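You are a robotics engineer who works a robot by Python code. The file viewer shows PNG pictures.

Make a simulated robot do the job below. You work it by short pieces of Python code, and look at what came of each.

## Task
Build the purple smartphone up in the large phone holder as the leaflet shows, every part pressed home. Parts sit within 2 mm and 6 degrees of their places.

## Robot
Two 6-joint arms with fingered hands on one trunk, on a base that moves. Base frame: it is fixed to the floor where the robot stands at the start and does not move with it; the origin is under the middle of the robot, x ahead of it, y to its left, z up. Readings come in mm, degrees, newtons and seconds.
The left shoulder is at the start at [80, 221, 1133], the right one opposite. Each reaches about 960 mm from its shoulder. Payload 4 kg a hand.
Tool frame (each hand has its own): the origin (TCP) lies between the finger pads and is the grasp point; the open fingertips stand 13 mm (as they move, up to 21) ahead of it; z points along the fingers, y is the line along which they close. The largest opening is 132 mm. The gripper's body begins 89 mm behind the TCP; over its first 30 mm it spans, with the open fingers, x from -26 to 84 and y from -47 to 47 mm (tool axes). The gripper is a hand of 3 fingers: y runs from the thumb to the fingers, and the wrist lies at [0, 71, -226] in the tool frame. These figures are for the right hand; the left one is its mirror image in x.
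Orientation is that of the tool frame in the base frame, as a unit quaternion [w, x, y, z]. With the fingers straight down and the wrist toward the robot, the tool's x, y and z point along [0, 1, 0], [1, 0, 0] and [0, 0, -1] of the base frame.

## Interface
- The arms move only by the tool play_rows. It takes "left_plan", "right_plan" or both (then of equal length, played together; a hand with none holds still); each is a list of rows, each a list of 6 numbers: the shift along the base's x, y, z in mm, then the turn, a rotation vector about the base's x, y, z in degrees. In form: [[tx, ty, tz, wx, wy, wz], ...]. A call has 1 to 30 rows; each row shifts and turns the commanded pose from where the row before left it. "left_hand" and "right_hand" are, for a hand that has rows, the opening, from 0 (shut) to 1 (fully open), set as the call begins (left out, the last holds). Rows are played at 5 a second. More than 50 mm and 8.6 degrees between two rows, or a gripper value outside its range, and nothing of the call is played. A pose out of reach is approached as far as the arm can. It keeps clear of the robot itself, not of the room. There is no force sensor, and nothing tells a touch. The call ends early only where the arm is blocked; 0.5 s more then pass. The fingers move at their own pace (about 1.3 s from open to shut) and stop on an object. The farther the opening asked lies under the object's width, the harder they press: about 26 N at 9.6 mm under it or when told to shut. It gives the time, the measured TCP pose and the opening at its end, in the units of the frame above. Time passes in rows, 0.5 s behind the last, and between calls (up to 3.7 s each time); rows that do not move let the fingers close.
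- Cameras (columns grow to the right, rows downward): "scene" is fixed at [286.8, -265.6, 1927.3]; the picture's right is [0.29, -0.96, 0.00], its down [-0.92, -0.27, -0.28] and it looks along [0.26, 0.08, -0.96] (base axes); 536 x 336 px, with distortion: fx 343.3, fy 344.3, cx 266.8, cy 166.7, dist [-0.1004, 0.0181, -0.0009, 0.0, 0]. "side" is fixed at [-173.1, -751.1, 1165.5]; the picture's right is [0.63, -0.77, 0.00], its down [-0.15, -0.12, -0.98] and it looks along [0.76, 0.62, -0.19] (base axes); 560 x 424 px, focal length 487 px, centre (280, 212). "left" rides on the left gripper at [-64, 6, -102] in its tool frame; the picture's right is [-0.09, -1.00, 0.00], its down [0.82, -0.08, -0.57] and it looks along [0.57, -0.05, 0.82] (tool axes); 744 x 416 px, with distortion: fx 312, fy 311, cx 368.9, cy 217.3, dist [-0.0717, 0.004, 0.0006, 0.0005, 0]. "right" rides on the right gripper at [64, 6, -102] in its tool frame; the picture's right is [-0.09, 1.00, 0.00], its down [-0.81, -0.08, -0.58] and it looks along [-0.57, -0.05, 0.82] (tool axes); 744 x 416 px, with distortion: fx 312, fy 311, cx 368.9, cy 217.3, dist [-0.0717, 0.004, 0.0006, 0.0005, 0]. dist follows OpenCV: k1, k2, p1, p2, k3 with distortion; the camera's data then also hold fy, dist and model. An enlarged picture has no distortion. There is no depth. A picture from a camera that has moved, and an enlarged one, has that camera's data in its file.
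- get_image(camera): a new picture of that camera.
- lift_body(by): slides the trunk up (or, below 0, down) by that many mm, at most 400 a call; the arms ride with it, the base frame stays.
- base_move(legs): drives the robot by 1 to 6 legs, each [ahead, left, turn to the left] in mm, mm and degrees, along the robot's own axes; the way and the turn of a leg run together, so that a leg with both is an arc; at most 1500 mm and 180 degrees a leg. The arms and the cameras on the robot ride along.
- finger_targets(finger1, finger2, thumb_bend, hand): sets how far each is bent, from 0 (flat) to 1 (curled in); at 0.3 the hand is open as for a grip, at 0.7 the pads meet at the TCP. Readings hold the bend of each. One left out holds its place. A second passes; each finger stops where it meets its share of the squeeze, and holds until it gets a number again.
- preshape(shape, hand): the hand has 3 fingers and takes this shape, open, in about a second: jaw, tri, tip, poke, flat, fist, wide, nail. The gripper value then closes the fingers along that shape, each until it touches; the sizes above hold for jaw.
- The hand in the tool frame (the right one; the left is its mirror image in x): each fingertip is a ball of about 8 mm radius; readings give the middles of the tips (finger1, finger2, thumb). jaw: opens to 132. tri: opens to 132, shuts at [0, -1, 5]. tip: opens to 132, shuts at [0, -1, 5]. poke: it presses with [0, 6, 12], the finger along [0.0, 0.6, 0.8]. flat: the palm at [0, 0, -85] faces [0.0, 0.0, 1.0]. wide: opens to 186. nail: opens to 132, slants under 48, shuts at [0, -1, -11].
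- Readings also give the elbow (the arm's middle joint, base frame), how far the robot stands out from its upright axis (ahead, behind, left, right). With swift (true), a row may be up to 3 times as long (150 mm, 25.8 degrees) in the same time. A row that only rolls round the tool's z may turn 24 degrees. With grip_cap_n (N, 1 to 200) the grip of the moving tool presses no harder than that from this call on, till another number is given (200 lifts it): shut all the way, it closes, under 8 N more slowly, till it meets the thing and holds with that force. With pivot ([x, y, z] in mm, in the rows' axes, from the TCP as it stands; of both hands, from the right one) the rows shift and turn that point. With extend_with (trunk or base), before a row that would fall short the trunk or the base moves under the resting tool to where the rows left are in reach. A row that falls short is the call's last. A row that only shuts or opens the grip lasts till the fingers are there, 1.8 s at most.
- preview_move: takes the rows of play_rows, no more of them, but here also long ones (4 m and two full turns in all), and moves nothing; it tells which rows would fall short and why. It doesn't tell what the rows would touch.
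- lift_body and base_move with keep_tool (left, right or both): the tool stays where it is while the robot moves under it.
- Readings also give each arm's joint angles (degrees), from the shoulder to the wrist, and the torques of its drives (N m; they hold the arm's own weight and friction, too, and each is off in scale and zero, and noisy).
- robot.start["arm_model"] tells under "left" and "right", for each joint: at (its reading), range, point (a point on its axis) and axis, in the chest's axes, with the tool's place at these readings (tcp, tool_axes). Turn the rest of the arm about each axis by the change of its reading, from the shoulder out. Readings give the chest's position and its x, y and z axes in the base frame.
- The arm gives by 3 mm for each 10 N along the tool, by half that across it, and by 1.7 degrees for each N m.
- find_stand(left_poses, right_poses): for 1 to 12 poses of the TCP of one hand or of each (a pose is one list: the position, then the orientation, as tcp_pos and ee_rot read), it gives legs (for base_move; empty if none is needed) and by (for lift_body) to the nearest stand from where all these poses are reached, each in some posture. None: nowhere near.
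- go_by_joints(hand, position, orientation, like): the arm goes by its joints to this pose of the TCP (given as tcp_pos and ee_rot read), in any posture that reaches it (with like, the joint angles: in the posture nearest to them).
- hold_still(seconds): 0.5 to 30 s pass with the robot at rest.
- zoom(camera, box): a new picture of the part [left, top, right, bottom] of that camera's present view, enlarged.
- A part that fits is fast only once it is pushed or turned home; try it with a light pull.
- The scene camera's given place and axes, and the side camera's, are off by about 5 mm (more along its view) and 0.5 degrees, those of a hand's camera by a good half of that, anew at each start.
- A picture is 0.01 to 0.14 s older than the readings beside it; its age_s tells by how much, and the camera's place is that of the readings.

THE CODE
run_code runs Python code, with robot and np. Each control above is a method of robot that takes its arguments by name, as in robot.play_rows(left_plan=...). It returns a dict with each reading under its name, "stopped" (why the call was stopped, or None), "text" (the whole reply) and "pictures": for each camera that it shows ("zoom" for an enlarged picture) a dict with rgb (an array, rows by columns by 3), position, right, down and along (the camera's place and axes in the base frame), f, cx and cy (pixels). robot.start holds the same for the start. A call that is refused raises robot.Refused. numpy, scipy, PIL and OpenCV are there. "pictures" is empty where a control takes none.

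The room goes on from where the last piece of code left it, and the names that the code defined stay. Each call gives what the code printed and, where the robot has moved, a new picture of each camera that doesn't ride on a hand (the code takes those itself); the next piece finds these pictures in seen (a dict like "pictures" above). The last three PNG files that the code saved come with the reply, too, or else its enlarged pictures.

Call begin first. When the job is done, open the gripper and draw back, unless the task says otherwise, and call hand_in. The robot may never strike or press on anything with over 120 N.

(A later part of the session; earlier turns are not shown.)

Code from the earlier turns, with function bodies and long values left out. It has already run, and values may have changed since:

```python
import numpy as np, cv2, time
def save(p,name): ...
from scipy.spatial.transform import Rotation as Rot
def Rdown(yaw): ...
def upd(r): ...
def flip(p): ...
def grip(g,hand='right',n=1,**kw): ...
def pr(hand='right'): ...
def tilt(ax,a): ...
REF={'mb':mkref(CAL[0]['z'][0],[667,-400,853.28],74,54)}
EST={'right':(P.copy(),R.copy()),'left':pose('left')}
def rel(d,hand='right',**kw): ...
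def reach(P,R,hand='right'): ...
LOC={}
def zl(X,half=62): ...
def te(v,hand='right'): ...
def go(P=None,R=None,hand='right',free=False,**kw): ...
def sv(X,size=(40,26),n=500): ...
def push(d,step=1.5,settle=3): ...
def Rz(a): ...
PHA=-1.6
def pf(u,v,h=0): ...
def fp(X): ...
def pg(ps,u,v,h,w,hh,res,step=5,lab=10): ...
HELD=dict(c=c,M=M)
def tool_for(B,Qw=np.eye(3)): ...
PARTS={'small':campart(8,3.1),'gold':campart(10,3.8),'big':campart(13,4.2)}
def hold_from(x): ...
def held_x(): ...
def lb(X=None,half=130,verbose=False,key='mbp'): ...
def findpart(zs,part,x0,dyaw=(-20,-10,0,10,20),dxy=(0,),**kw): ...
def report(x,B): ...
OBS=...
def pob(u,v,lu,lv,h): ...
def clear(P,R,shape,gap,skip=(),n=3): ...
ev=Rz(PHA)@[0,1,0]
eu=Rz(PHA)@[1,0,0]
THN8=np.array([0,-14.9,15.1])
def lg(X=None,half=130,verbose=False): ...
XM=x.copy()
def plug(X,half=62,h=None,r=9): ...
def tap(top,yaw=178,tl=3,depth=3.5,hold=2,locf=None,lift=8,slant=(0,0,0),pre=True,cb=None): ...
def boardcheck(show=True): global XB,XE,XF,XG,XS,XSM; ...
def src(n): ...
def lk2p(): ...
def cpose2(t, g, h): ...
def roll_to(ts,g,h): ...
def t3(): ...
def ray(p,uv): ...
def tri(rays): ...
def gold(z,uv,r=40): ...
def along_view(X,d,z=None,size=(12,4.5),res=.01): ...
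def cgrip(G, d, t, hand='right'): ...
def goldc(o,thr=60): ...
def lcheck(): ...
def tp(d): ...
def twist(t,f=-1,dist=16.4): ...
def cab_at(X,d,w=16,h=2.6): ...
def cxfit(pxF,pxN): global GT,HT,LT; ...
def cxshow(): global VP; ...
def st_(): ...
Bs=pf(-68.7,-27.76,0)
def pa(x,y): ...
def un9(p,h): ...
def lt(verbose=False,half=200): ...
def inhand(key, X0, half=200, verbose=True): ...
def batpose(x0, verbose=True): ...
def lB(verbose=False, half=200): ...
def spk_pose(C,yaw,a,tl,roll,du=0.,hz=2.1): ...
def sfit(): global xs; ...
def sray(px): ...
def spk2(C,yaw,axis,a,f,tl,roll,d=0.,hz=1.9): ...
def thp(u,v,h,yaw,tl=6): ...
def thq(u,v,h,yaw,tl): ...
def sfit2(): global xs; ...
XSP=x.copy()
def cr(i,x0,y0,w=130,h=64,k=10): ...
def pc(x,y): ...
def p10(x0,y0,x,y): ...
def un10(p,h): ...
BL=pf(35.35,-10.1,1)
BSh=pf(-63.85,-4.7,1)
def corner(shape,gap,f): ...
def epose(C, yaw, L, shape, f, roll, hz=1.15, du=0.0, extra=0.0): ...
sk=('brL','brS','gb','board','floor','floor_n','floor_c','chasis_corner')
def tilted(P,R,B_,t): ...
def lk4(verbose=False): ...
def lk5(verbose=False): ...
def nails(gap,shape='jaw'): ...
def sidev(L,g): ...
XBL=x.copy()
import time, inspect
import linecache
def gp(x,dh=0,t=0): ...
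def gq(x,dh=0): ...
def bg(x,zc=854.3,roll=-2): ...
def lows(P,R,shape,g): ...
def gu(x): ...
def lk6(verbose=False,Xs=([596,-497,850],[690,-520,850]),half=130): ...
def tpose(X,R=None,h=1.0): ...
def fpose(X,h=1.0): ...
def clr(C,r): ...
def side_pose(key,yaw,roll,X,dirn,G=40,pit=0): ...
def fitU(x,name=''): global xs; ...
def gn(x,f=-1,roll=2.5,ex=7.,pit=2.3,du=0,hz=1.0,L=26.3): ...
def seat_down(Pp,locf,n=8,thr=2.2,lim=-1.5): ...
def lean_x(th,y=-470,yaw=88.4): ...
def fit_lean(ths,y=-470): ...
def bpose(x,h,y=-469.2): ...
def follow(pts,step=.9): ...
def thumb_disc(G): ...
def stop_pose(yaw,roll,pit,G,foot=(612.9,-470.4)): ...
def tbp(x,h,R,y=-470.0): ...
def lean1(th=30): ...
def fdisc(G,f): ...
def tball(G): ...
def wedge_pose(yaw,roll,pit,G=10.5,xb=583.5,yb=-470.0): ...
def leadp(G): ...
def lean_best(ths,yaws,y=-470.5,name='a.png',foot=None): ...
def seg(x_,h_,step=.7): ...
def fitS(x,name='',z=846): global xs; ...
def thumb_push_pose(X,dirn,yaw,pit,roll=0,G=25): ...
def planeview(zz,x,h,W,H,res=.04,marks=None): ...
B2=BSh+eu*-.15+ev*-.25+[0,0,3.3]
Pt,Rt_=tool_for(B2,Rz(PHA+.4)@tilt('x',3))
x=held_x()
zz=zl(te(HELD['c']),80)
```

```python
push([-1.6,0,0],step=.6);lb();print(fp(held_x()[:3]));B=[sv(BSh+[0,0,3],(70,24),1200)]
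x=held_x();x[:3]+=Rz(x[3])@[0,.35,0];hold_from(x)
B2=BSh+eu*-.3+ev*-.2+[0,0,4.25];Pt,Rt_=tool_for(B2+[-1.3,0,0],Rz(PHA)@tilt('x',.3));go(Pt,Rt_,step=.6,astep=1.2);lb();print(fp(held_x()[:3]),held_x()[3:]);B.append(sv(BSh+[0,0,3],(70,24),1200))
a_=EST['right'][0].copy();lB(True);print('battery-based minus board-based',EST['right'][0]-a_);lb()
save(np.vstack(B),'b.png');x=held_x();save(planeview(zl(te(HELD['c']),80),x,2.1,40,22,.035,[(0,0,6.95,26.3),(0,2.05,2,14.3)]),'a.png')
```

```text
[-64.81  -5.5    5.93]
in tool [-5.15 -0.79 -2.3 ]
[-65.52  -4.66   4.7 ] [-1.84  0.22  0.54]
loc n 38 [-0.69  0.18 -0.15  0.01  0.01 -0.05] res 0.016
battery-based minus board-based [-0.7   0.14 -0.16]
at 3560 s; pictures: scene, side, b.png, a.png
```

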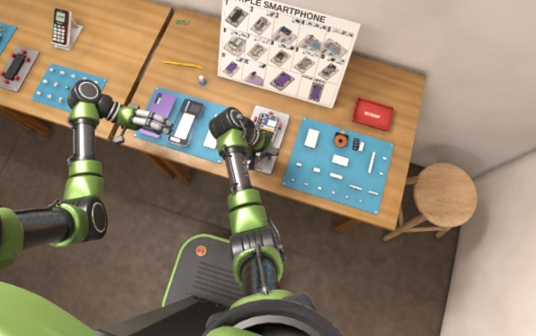

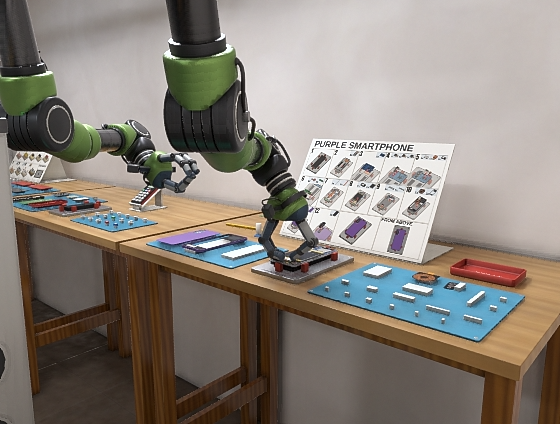

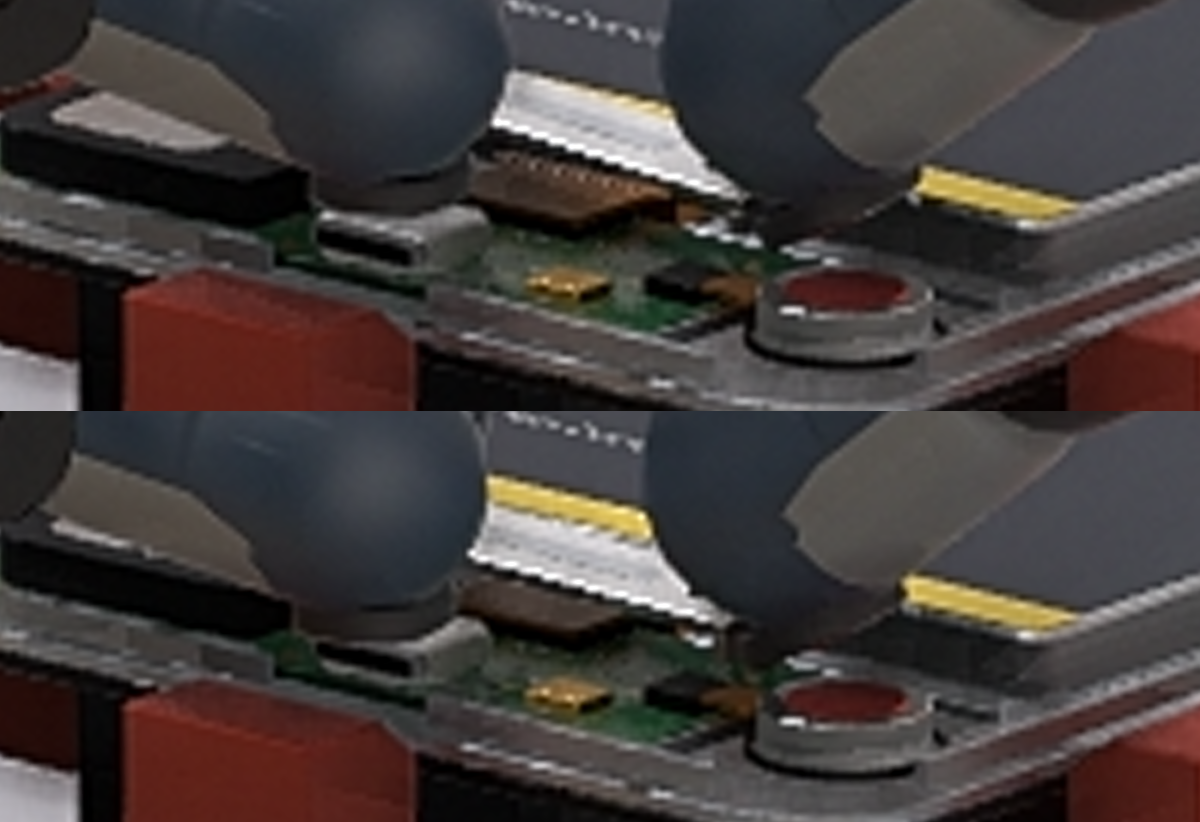

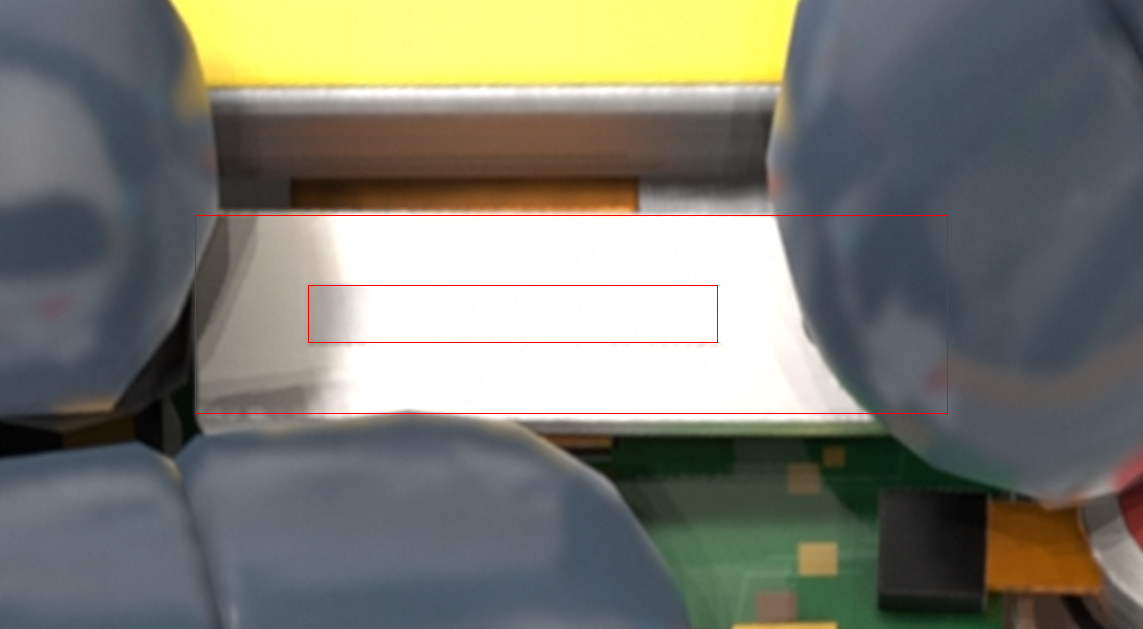

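```python
B2=BSh+eu*-.35+ev*-.2+[0,0,3.95]
push([.3,0,.6],step=.4)
for k in range(5):
    lb();e=B2-te(HELD['c']);print(e.round(2),held_x()[3].round(1))
    if np.abs(e[:2]).max()<.35 and -.5<e[2]<.25: break
    push(list(e*[.7,.7,.5]),step=.6)
x=held_x();print(fp(x[:3]));B=[sv(BSh+[0,0,3],(70,24),1200)];A=[]
if np.abs(e[:2]).max()<.55 and -.8<e[2]<.4:
    grip(21.5/132,n=3);pr();B.append(sv(BSh+[0,0,3],(70,24),1200));push([0,0,8],step=2,settle=0);rel([0,0,14],step=6)
    upd(robot.preshape(shape='jaw',hand='right'));go(pf(-55,-2,28),Rdown(95),step=8,right_hand=.55);lb()
    x=findpart(zl(BSh,90),PARTS['brS'],np.r_[BSh,PHA],dyaw=(-4,0,4),dxy=(-1.5,0,1.5),name='a.png',size=66);report(x,BSh);B.append(sv(BSh+[0,0,3],(70,24),1200))
save(np.vstack(B),'b.png')
```

```text
[ 1.01 -0.09 -0.54] -1.9
[ 0.7   0.46 -0.73] -1.9
[-0.23 -0.29 -0.37] -1.9
[-63.98  -4.61   5.32]
[603.9, -138.5, 870.3] 20.9 nail [0.7, 0.68, 0.48] [[12.3, 17.3, -10.6], [-11.5, 18.4, -10.4], [0.2, -19.0, -11.3]]
fit [ 609.26 -139.1   867.2    -1.55    0.     -0.  ] (107, 117, 0.037)
off u,v [ 0.43 -0.67] yaw 0.1
at 3570 s; pictures: scene, side, a.png, b.png
```

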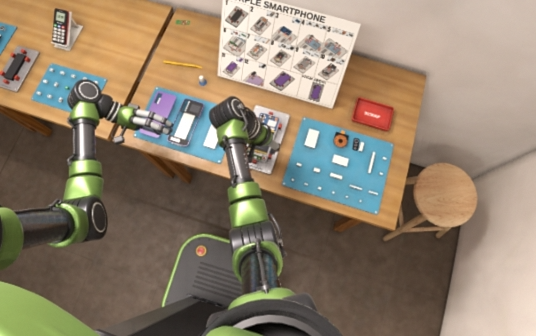

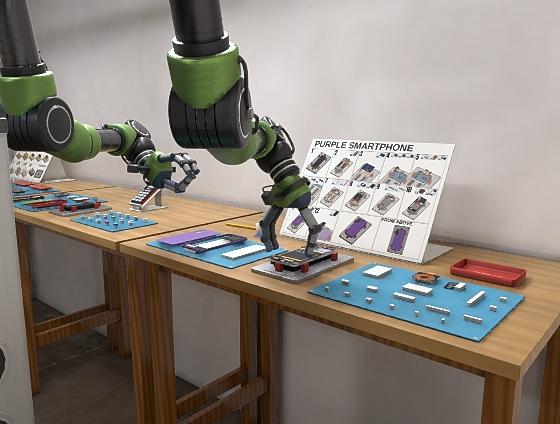

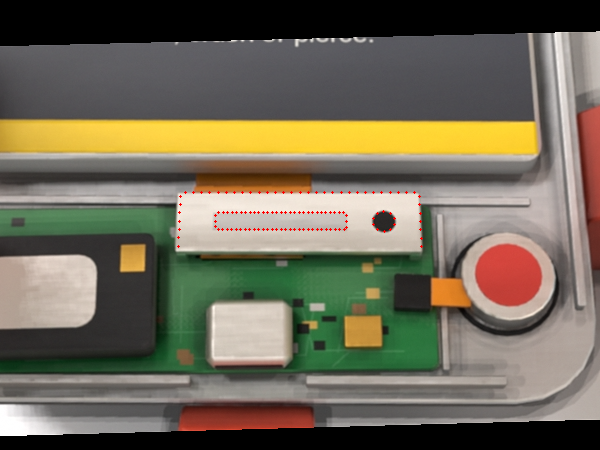

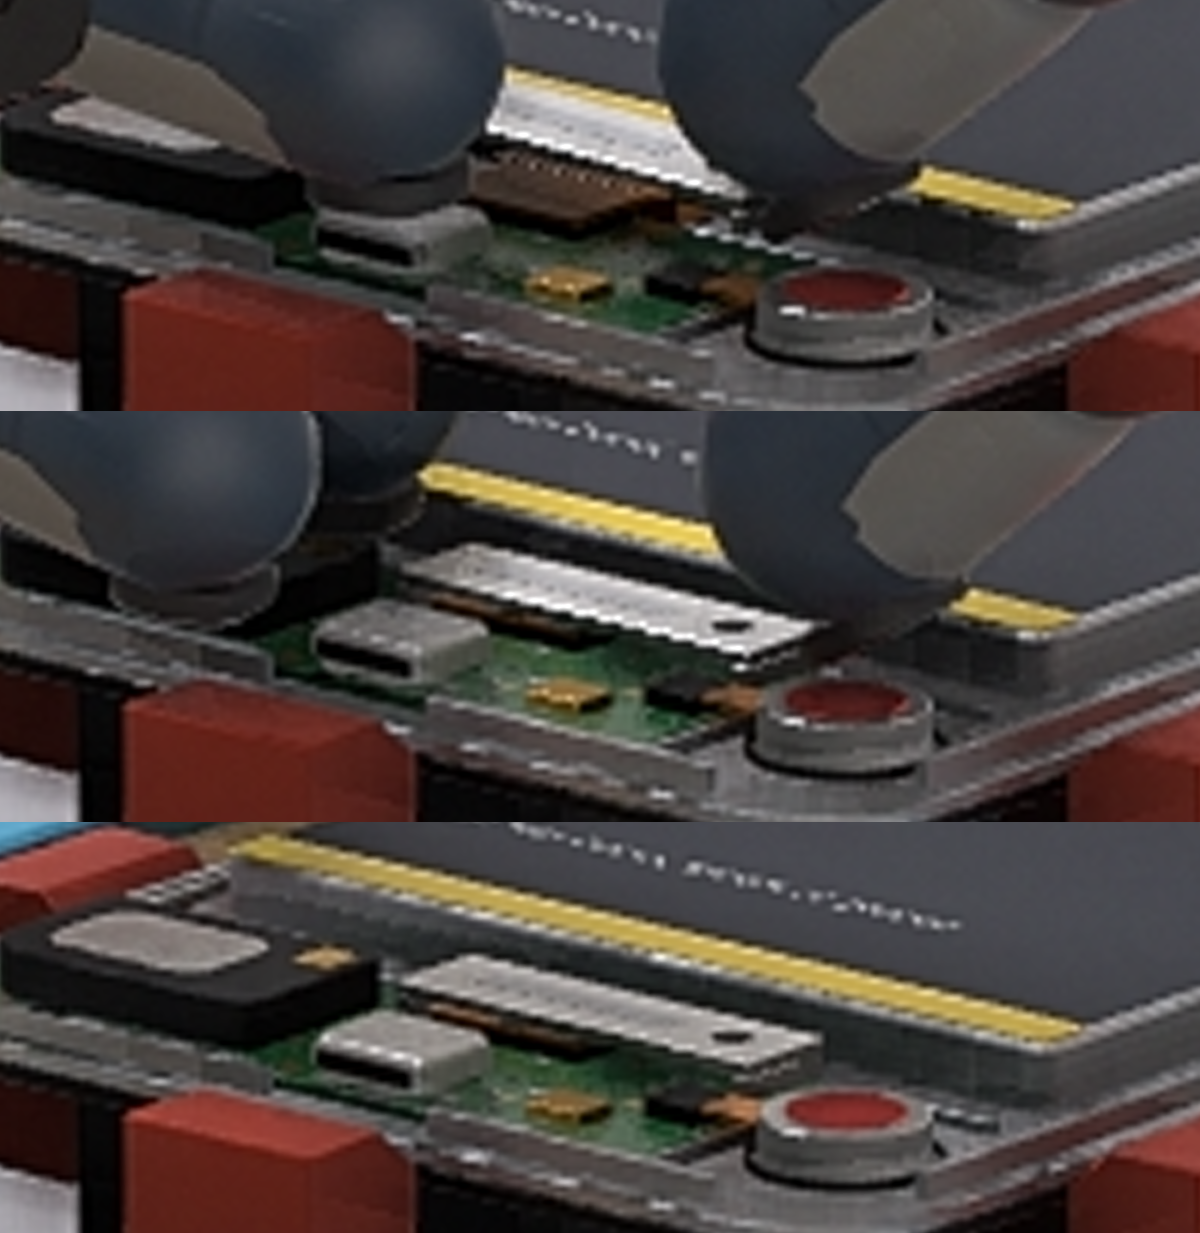

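```python
XBS=x.copy()
def batoff():
    lb();a_=EST['right'][0].copy();Ra=EST['right'][1].copy();lB();b_=EST['right'][0].copy();Rb_=EST['right'][1].copy();lb()
    c=pf(-14.4,0,4.6);d_=a_+Ra@Rb_.T@(c-b_)-c;print('battery off',(Rz(-PHA)@d_).round(2),Rot.from_matrix(Ra@Rb_.T).as_rotvec(degrees=True).round(2))
batoff();go(pf(25,0,32),Rdown(100),step=12,astep=8,right_hand=.6);batoff()
x=findpart(zl(BL,90),PARTS['brL'],XBL,dyaw=(0,),dxy=(-.7,0,.7),name='a.png',size=66);report(x,XBL[:3])
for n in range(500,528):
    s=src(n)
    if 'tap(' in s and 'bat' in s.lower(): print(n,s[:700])
```

```text
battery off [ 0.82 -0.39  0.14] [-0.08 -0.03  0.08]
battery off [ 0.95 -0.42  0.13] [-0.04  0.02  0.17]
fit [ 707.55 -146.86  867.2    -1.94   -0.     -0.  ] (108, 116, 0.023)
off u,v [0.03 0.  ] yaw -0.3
at 3572 s; pictures: scene, side, a.png
```

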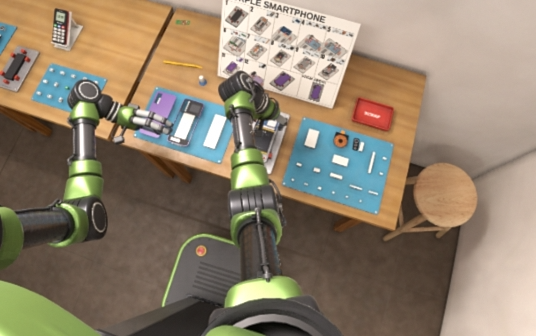

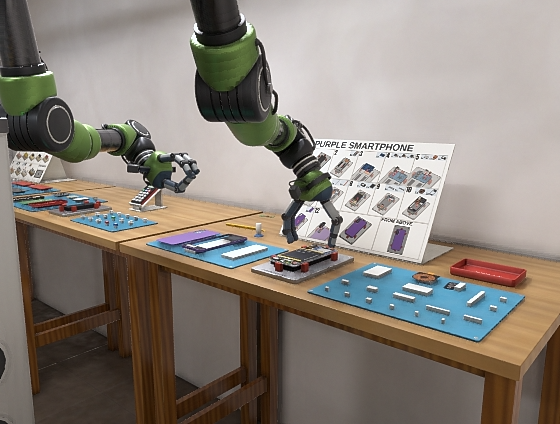

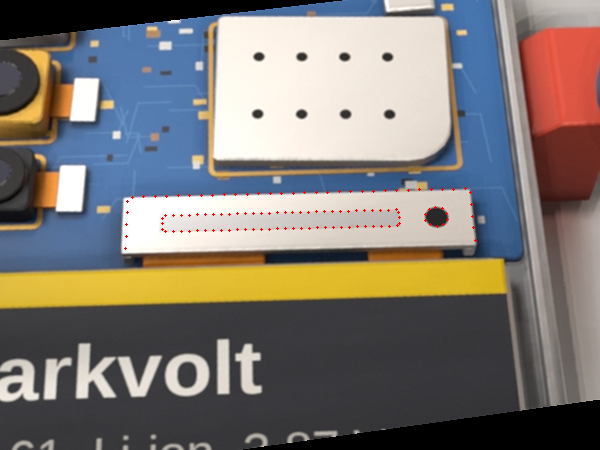

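```python
hits=[n for n in range(400,530) if 'code%d'%n in linecache.cache and 'XBAT' in src(n) and ('tap(' in src(n) or 'press' in src(n) or 'force' in src(n))]
print(hits)
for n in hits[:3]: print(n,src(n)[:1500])
save(sv(BSh+[0,0,3],(70,24),600),'b.png')
```

```text
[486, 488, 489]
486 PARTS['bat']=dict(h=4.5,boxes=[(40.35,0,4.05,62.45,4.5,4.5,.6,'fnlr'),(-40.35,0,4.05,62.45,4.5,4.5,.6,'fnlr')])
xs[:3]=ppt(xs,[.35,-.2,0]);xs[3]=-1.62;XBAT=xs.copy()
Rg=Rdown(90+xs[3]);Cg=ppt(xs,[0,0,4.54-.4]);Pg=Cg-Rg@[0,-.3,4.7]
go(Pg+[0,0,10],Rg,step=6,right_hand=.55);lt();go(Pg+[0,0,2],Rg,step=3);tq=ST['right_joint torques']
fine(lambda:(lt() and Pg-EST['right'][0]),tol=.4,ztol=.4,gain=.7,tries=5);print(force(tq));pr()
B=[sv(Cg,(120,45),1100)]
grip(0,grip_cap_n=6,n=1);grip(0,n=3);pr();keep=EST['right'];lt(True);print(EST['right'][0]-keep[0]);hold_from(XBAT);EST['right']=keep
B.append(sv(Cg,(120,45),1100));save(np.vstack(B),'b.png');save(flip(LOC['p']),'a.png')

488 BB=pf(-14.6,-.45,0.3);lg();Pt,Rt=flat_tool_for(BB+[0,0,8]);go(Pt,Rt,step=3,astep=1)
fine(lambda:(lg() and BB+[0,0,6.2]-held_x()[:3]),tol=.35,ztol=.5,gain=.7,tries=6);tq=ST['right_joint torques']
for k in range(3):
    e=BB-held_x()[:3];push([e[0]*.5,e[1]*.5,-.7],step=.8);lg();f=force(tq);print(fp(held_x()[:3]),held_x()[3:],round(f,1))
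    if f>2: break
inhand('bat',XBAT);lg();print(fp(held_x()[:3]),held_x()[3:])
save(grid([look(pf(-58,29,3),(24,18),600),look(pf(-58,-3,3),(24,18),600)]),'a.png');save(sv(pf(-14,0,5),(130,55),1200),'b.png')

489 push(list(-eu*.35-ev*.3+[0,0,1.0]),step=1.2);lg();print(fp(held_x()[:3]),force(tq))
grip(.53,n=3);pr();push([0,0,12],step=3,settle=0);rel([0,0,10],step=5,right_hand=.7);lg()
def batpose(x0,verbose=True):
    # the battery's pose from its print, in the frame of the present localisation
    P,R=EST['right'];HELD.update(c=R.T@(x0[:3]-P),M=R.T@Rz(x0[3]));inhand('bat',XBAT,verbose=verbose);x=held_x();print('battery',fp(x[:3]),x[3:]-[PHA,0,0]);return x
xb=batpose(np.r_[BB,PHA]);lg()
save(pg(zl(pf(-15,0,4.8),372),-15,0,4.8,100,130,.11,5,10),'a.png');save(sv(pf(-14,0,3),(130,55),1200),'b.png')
at 3572 s; pictures: b.png
```

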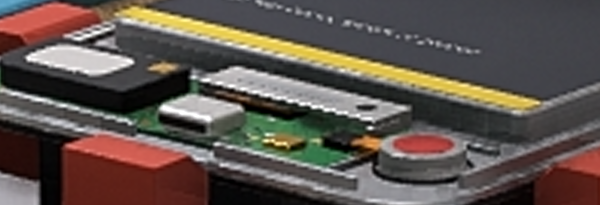

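```python
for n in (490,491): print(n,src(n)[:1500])
save(sv(BSh+[0,0,3],(70,24),300),'b.png')
```

```text
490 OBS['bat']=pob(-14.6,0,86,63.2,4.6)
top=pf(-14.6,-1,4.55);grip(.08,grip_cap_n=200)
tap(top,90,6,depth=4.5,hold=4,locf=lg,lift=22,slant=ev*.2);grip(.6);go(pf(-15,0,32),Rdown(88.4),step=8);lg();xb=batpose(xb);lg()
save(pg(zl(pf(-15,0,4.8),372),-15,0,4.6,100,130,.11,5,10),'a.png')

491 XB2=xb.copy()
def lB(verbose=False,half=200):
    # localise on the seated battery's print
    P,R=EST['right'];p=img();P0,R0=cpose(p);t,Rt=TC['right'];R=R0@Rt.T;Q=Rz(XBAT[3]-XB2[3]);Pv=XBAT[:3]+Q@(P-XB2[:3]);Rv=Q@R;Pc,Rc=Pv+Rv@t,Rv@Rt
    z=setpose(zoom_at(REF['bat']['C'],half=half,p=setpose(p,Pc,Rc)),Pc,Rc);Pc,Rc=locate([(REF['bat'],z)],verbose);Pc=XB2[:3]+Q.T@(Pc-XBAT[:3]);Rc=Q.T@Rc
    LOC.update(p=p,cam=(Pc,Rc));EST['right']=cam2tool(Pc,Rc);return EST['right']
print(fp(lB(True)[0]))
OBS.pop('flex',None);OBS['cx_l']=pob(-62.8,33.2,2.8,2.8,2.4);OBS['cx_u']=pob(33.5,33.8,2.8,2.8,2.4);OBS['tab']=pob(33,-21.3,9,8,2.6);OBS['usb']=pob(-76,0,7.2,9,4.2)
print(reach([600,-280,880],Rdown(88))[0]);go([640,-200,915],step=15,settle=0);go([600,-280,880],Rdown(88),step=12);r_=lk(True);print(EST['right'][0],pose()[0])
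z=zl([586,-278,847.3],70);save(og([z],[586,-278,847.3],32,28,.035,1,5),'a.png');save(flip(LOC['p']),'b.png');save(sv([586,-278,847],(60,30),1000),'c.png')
at 3572 s; pictures: b.png
```

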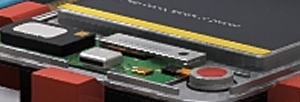

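```python
top=pf(-14.6,-1,4.55);grip(.08,grip_cap_n=200)
tap(top,90,6,depth=4.5,hold=4,locf=lb,lift=22,slant=ev*.2);grip(.6);go(pf(10,0,32),Rdown(95),step=8);batoff()
save(sv(BSh+[0,0,3],(70,24),1200),'b.png')
```

```text
tap F 3.9
battery off [-0.48  0.08  0.14] [-0.08  0.    0.12]
at 3586 s; pictures: scene, side, b.png
```

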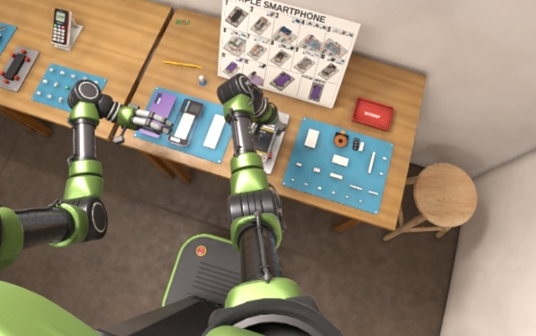

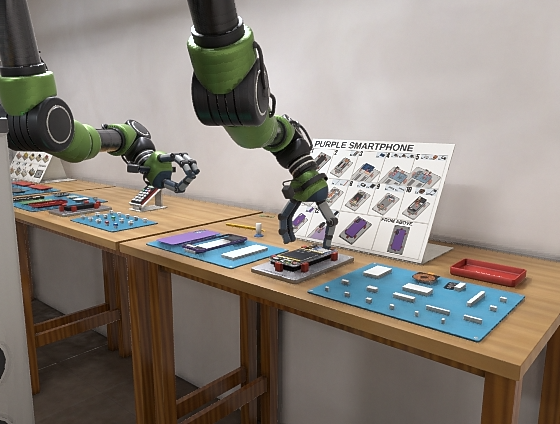

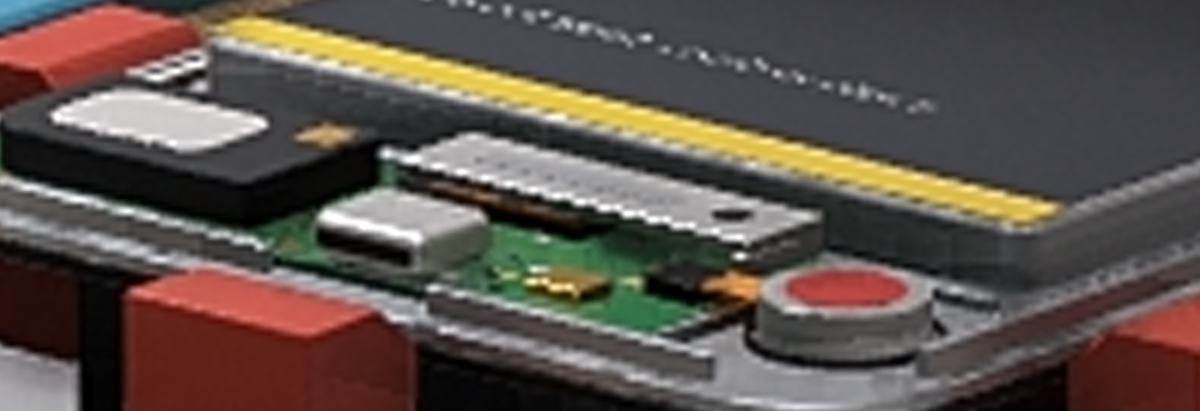

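```python
go(pf(-55,-2,28),Rdown(95),step=10);lB();x=findpart(zl(BSh,90),PARTS['brS'],XBS,dyaw=(0,),dxy=(-.7,0,.7));report(x,BSh);XBS=x.copy()
top=np.r_[(x[:3]-eu*1.0+ev*.3)[:2],866.2+3.1];Rm=Rdown(92)@tilt('x',-11);print(reach(top-Rm@THN8,Rm)[0],clear(top-Rm@THN8,Rm,'jaw',10.6,skip=sk))
grip(.08,grip_cap_n=200);go(top-Rm@THN8+[0,0,14],Rm,step=8)
tap(top,92,11,depth=4.0,hold=4,locf=lB,lift=16,slant=ev*.08);go(pf(-55,-2,28),Rdown(95),step=8,right_hand=.55);lB()
x=findpart(zl(BSh,90),PARTS['brS'],XBS,dyaw=(0,),dxy=(-1.4,-.7,0,.7),name='a.png',size=66);report(x,BSh);report(x,XBS[:3])
save(sv(BSh+[0,0,3],(70,24),1200),'b.png')
```

```text
fit [ 609.84 -139.    867.2    -1.59    0.     -0.  ] (107, 117, 0.029)
off u,v [ 1.01 -0.56] yaw 0.0
14.557698201293945 [(0.9, 'flex_l', 'thn'), (1.7, 'bat', 'thn'), (4.1, 'usb', 'thn')]
tap F 4.1
fit [ 608.57 -138.52  867.2    -1.7     0.     -0.  ] (107, 117, 0.035)
off u,v [-0.27 -0.11] yaw -0.1
off u,v [-1.28  0.45] yaw -0.1
at 3600 s; pictures: scene, side, a.png, b.png
```

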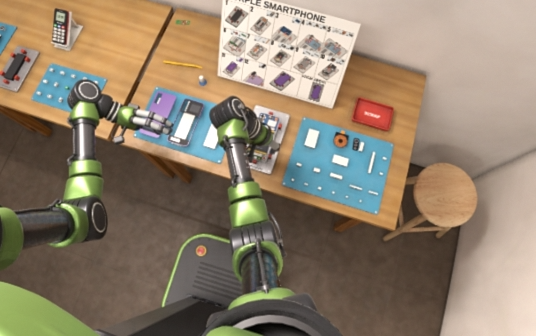

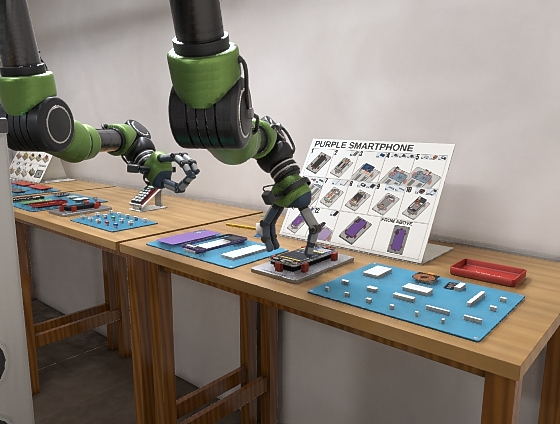

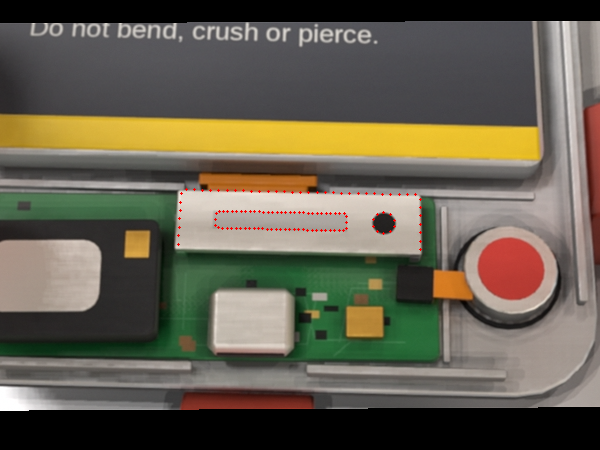

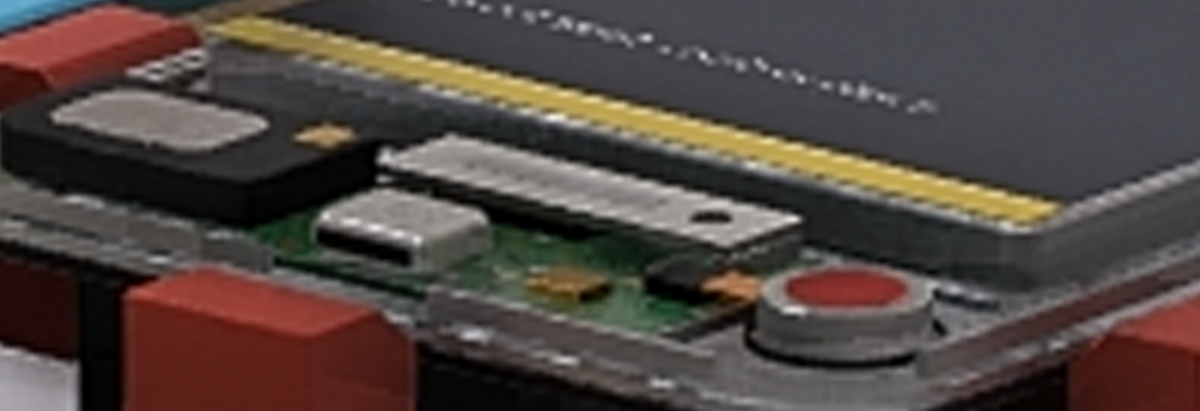

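```python
XBS=x.copy();OBS['brS_s']=pob(-64.1,-4.8,6.95,26.3,3.1)
go(pf(-52,8,28),Rdown(95),step=8,right_hand=.7);lB()
zz=zl(pf(-68,0,1),190);save(np.vstack([pg(zz,-68,0,h_,30,80,.055,1,5) for h_ in (2.85,4.05)]),'a.png')
print(fp(plug(pf(-62.8,33.25,1.7),r=2.5)))
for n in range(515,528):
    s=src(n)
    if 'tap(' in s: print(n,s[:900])
```

```text
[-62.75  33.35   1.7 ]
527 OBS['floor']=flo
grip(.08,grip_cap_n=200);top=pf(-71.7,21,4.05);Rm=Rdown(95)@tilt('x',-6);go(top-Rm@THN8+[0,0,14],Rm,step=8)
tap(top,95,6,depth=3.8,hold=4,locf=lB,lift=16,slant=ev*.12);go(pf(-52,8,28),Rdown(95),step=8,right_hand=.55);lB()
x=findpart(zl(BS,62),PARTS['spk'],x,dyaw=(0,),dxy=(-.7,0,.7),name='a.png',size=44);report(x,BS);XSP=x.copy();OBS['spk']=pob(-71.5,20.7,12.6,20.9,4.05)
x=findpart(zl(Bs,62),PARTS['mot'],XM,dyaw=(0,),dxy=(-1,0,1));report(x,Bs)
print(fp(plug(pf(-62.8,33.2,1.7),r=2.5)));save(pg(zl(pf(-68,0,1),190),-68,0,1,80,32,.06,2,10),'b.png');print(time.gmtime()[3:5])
at 3601 s; pictures: scene, side
```

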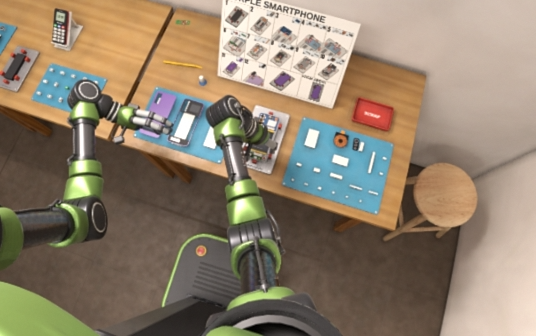

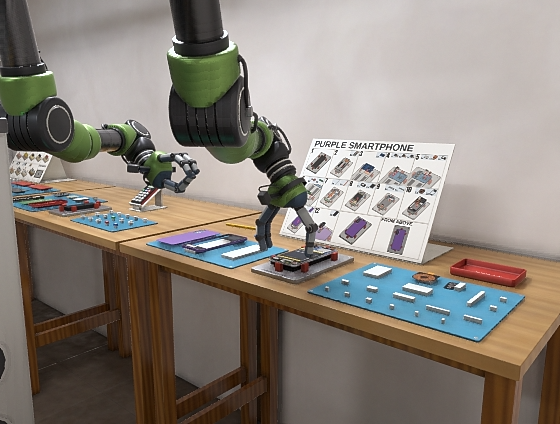

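```python
x=findpart(zl(XSP[:3],62),PARTS['spk'],XSP,dyaw=(0,),dxy=(-.7,0,.7));report(x,XSP[:3]);print(x[3]-XSP[3])
x=findpart(zl(Bs,62),PARTS['mot'],XM,dyaw=(0,),dxy=(-1,0,1));report(x,Bs);print(fp(x[:3]),x[3],fp(XM[:3]),XM[3])
save(pg(zz,-68,0,1,80,32,.06,2,10),'b.png')
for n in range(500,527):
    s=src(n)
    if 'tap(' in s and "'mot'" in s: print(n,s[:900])
```

```text
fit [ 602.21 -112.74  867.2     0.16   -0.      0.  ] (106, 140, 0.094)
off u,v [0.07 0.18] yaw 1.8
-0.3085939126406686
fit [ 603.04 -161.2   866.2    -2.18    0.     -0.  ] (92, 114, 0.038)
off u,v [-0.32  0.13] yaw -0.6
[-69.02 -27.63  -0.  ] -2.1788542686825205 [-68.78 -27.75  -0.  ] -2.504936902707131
at 3601 s; pictures: b.png
```

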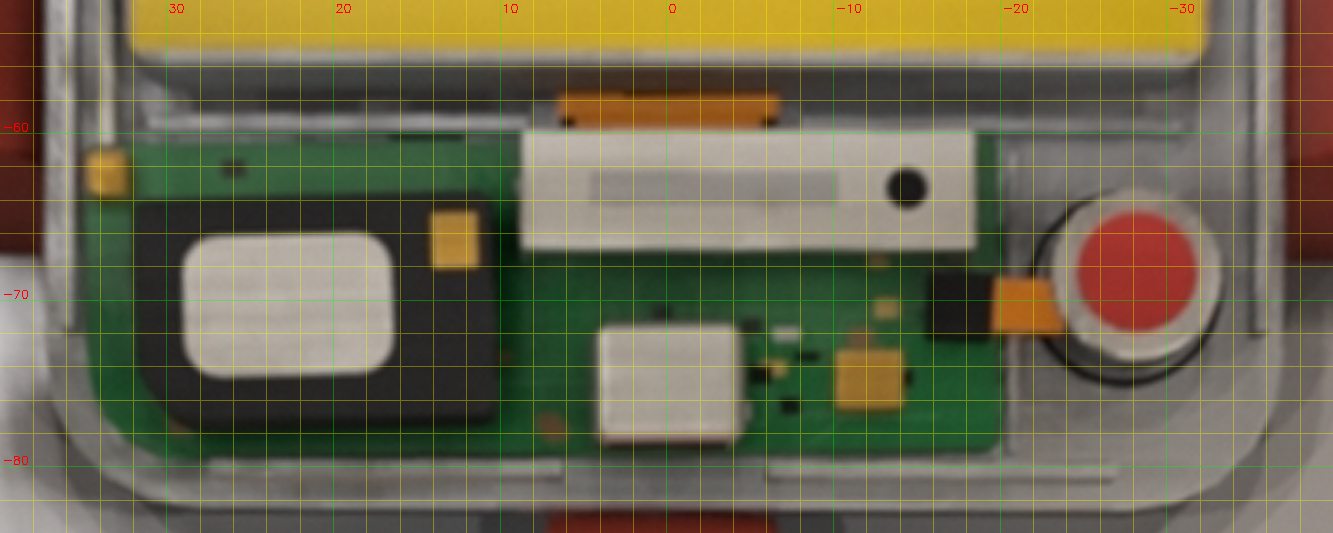

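```python
grip(.08,grip_cap_n=200)
for nm_,top,tl in (('mot',pf(-69,-27.9,2.85),11),('spk',pf(-71.7,21,4.05),6)):
    Rm=Rdown(95)@tilt('x',-tl);print(nm_,clear(top-Rm@THN8,Rm,'jaw',10.6,skip=sk+(nm_,)));go(top-Rm@THN8+[0,0,14],Rm,step=8)
    tap(top,95,tl,depth=4.0,hold=4,locf=lB,lift=16,slant=ev*.1)
go(pf(-52,8,28),Rdown(95),step=8,right_hand=.7);lB()
x=findpart(zl(XSP[:3],62),PARTS['spk'],XSP,dyaw=(0,),dxy=(-.7,0,.7));report(x,XSP[:3])
x=findpart(zl(Bs,62),PARTS['mot'],XM,dyaw=(0,),dxy=(-1,0,1));report(x,XM[:3])
x=findpart(zl(BSh,90),PARTS['brS'],XBS,dyaw=(0,),dxy=(-.7,0,.7));report(x,XBS[:3]);print(fp(plug(pf(-62.8,33.25,1.7),r=2.5)))
save(pg(zl(pf(-68,0,1),190),-68,0,1,80,32,.06,2,10),'a.png')
go(pf(25,0,32),Rdown(100),step=12,astep=8,right_hand=.6);boardcheck();print(fp(plug(pf(33.5,33.8,1.7),r=2.5)));batoff();print(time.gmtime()[3:5])
```

```text
mot [(3.6, 'bat', 'f2n'), (4.1, 'usb', 'f1n'), (4.7, 'wallR', 'th')]
tap F 5.5
spk [(4.2, 'wallB', 'thn'), (5.0, 'cl3', 'f2n'), (8.8, 'bat', 'th')]
tap F 5.4
fit [ 602.11 -112.83  867.2     0.7    -0.      0.  ] (78, 140, 0.086)
off u,v [-0.03  0.08] yaw 2.3
fit [ 603.05 -161.24  866.2    -1.99    0.     -0.  ] (91, 114, 0.044)
off u,v [-0.22  0.07] yaw -0.4
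fit [ 608.54 -138.65  867.2    -1.73    0.      0.  ] (107, 117, 0.034)
off u,v [-0.03 -0.14] yaw -0.1
[-62.73  33.3    1.7 ]
Traceback (most recent call last):
  File "code630", line 10, in <module>
    go(pf(25,0,32),Rdown(100),step=12,astep=8,right_hand=.6);boardcheck();print(fp(plug(pf(33.5,33.8,1.7),r=2.5)));batoff();print(time.gmtime()[3:5])
                                                             ~~~~~~~~~~^^
  File "code307", line 7, in boardcheck
    xx=quiet(findpart,zl(x0[:3],75 if k=='shield' else 62),PARTS[k],x0,dyaw=(0,),dxy=(-1,0,1),name='',size=44 if k=='shield' else 26);print(k,off(xx,B_).round(2));globals()[nm]=xx;L.append(cv2.resize(LOC['fitimg'],(480,320)))
                                                                                                                                              ~~~^^^^^^^
TypeError: 'int' object is not callable
at 3626 s; pictures: scene, side, a.png
```

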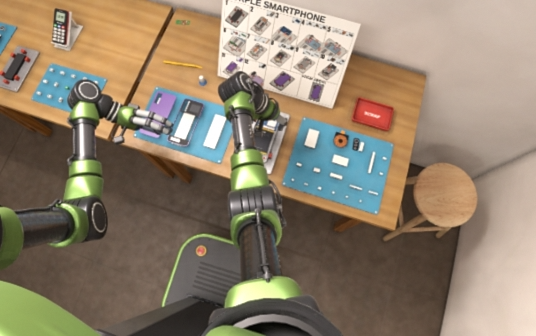

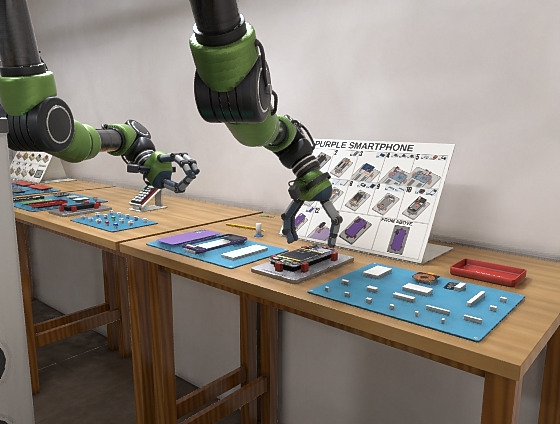

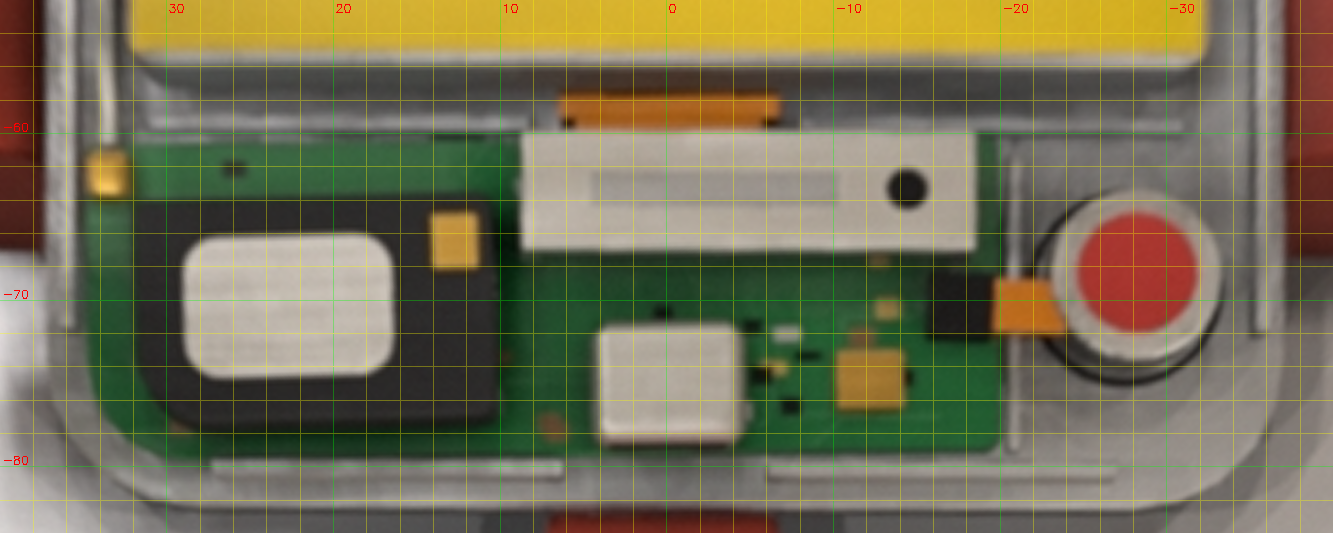

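```python
import ast
defs={}
for k in sorted([k for k in linecache.cache if k.startswith('code')],key=lambda k:int(k[4:])):
    s_=''.join(linecache.cache[k][2])
    try: t_=ast.parse(s_)
    except: continue
    for nd in t_.body:
        if isinstance(nd,ast.FunctionDef): defs[nd.name]=(k,ast.get_source_segment(s_,nd))
        if isinstance(nd,ast.Assign) and isinstance(nd.value,ast.Lambda) and isinstance(nd.targets[0],ast.Name): defs[nd.targets[0].id]=(k,ast.get_source_segment(s_,nd))
bad=[n for n in defs if not callable(globals().get(n))];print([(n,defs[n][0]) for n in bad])
exec(defs['off'][1],globals());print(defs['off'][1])
boardcheck();print(fp(plug(pf(33.5,33.8,1.7),r=2.5)));batoff();print(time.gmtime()[3:5])
```

```text
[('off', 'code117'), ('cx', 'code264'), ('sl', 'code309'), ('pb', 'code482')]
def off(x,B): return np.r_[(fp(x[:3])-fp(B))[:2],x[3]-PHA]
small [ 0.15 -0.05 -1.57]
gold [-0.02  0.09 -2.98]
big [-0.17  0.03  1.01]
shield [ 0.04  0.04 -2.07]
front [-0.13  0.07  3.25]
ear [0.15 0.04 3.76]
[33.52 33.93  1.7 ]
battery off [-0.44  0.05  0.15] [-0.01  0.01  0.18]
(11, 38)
at 3626 s; pictures: b.png
```

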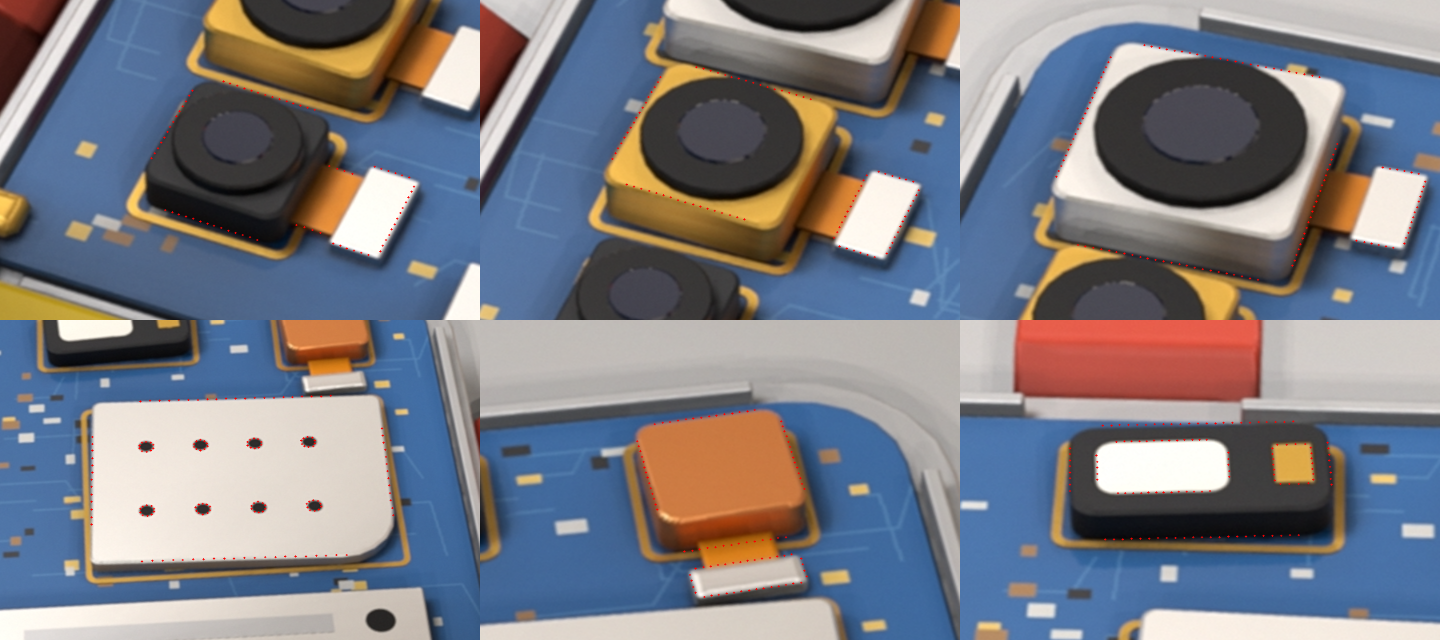

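```python
top=pf(35.6,-9.6,3.1);Rm=Rdown(95)@tilt('x',-11)
grip(.08,grip_cap_n=200);go(top-Rm@THN8+[0,0,14],Rm,step=8)
tap(top,95,11,depth=4.0,hold=4,locf=lb,lift=16,slant=ev*.08);go(pf(25,0,32),Rdown(100),step=8,right_hand=.6);lb()
x=findpart(zl(BL,90),PARTS['brL'],XBL,dyaw=(0,),dxy=(-.7,0,.7),name='a.png',size=66);report(x,XBL[:3])
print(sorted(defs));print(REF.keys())
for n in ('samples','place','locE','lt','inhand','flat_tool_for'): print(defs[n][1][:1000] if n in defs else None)
```

```text
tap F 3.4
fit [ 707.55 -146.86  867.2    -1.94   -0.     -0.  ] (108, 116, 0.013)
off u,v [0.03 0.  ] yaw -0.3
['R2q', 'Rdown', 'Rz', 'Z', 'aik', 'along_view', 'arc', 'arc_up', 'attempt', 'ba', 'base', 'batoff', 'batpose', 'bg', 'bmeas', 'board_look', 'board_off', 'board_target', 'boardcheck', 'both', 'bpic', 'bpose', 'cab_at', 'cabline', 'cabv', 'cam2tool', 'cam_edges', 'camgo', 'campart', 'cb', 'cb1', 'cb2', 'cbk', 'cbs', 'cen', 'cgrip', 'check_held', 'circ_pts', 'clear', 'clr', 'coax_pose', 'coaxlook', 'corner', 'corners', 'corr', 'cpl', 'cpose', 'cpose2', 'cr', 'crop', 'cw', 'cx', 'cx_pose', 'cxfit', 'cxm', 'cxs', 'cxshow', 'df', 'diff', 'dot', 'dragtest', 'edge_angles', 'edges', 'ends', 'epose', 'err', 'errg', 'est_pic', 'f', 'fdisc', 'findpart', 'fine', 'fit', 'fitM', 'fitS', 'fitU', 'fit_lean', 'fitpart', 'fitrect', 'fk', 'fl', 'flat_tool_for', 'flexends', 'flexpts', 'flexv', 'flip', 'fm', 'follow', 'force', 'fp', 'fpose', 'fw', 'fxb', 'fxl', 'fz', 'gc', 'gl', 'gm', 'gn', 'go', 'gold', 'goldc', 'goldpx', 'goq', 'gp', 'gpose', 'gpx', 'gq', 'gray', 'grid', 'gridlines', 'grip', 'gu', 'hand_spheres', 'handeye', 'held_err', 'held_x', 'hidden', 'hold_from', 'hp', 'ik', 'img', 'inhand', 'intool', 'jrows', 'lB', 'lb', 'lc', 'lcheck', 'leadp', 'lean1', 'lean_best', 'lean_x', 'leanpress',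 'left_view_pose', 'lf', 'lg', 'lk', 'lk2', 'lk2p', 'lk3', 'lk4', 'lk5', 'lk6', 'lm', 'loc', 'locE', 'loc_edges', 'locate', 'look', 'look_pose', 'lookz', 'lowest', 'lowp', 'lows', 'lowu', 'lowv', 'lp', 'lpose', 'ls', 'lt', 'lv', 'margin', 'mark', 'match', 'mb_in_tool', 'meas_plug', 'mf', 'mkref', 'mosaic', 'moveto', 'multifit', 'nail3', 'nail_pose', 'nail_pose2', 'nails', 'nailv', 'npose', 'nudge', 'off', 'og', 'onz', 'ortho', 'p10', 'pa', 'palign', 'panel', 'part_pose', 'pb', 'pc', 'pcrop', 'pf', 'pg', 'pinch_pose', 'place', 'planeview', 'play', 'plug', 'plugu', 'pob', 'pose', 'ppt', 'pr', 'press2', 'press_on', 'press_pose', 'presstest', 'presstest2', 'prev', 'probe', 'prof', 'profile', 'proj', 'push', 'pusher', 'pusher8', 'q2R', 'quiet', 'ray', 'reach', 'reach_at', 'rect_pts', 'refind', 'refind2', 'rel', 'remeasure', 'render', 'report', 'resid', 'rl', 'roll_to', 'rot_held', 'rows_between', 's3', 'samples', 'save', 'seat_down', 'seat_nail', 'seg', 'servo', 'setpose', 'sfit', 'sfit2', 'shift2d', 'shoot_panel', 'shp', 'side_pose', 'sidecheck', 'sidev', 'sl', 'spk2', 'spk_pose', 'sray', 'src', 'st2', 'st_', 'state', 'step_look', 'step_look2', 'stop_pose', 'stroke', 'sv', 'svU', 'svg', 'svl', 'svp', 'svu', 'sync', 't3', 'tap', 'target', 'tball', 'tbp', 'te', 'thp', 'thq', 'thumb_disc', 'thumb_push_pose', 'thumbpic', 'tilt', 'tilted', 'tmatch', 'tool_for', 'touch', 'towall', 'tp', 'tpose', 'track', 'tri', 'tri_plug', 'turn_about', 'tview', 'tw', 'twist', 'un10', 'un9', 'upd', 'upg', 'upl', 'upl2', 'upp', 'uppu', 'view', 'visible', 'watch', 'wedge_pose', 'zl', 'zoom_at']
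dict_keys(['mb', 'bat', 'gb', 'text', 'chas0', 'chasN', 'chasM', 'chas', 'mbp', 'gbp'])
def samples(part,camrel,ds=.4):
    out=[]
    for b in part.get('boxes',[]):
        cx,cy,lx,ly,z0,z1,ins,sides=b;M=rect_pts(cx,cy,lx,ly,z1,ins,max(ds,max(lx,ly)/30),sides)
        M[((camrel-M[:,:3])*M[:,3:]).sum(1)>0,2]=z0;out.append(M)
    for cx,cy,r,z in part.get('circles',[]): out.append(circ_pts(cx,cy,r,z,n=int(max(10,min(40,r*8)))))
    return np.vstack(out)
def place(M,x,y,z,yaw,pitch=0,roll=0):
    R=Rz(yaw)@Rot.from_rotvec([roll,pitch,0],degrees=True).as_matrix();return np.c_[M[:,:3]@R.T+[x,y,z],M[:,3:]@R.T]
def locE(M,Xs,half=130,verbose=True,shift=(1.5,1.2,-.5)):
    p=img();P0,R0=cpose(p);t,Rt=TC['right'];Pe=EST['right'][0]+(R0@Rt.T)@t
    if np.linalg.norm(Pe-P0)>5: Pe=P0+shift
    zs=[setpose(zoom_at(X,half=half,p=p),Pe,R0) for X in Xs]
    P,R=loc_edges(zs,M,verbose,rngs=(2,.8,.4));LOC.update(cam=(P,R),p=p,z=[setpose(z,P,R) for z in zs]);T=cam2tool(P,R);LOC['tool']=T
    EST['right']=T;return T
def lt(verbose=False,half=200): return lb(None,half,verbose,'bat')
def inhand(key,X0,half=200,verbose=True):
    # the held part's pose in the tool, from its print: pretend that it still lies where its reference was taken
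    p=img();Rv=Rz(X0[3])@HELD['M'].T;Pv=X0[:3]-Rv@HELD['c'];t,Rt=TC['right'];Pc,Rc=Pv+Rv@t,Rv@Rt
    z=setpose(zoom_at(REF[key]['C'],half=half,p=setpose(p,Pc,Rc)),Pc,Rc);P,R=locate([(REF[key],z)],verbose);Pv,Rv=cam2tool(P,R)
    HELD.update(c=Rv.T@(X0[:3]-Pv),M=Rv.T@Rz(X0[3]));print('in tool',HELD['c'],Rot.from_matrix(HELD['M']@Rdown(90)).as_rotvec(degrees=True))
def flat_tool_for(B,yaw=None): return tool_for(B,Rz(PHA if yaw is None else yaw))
at 3639 s; pictures: scene, side, a.png
```

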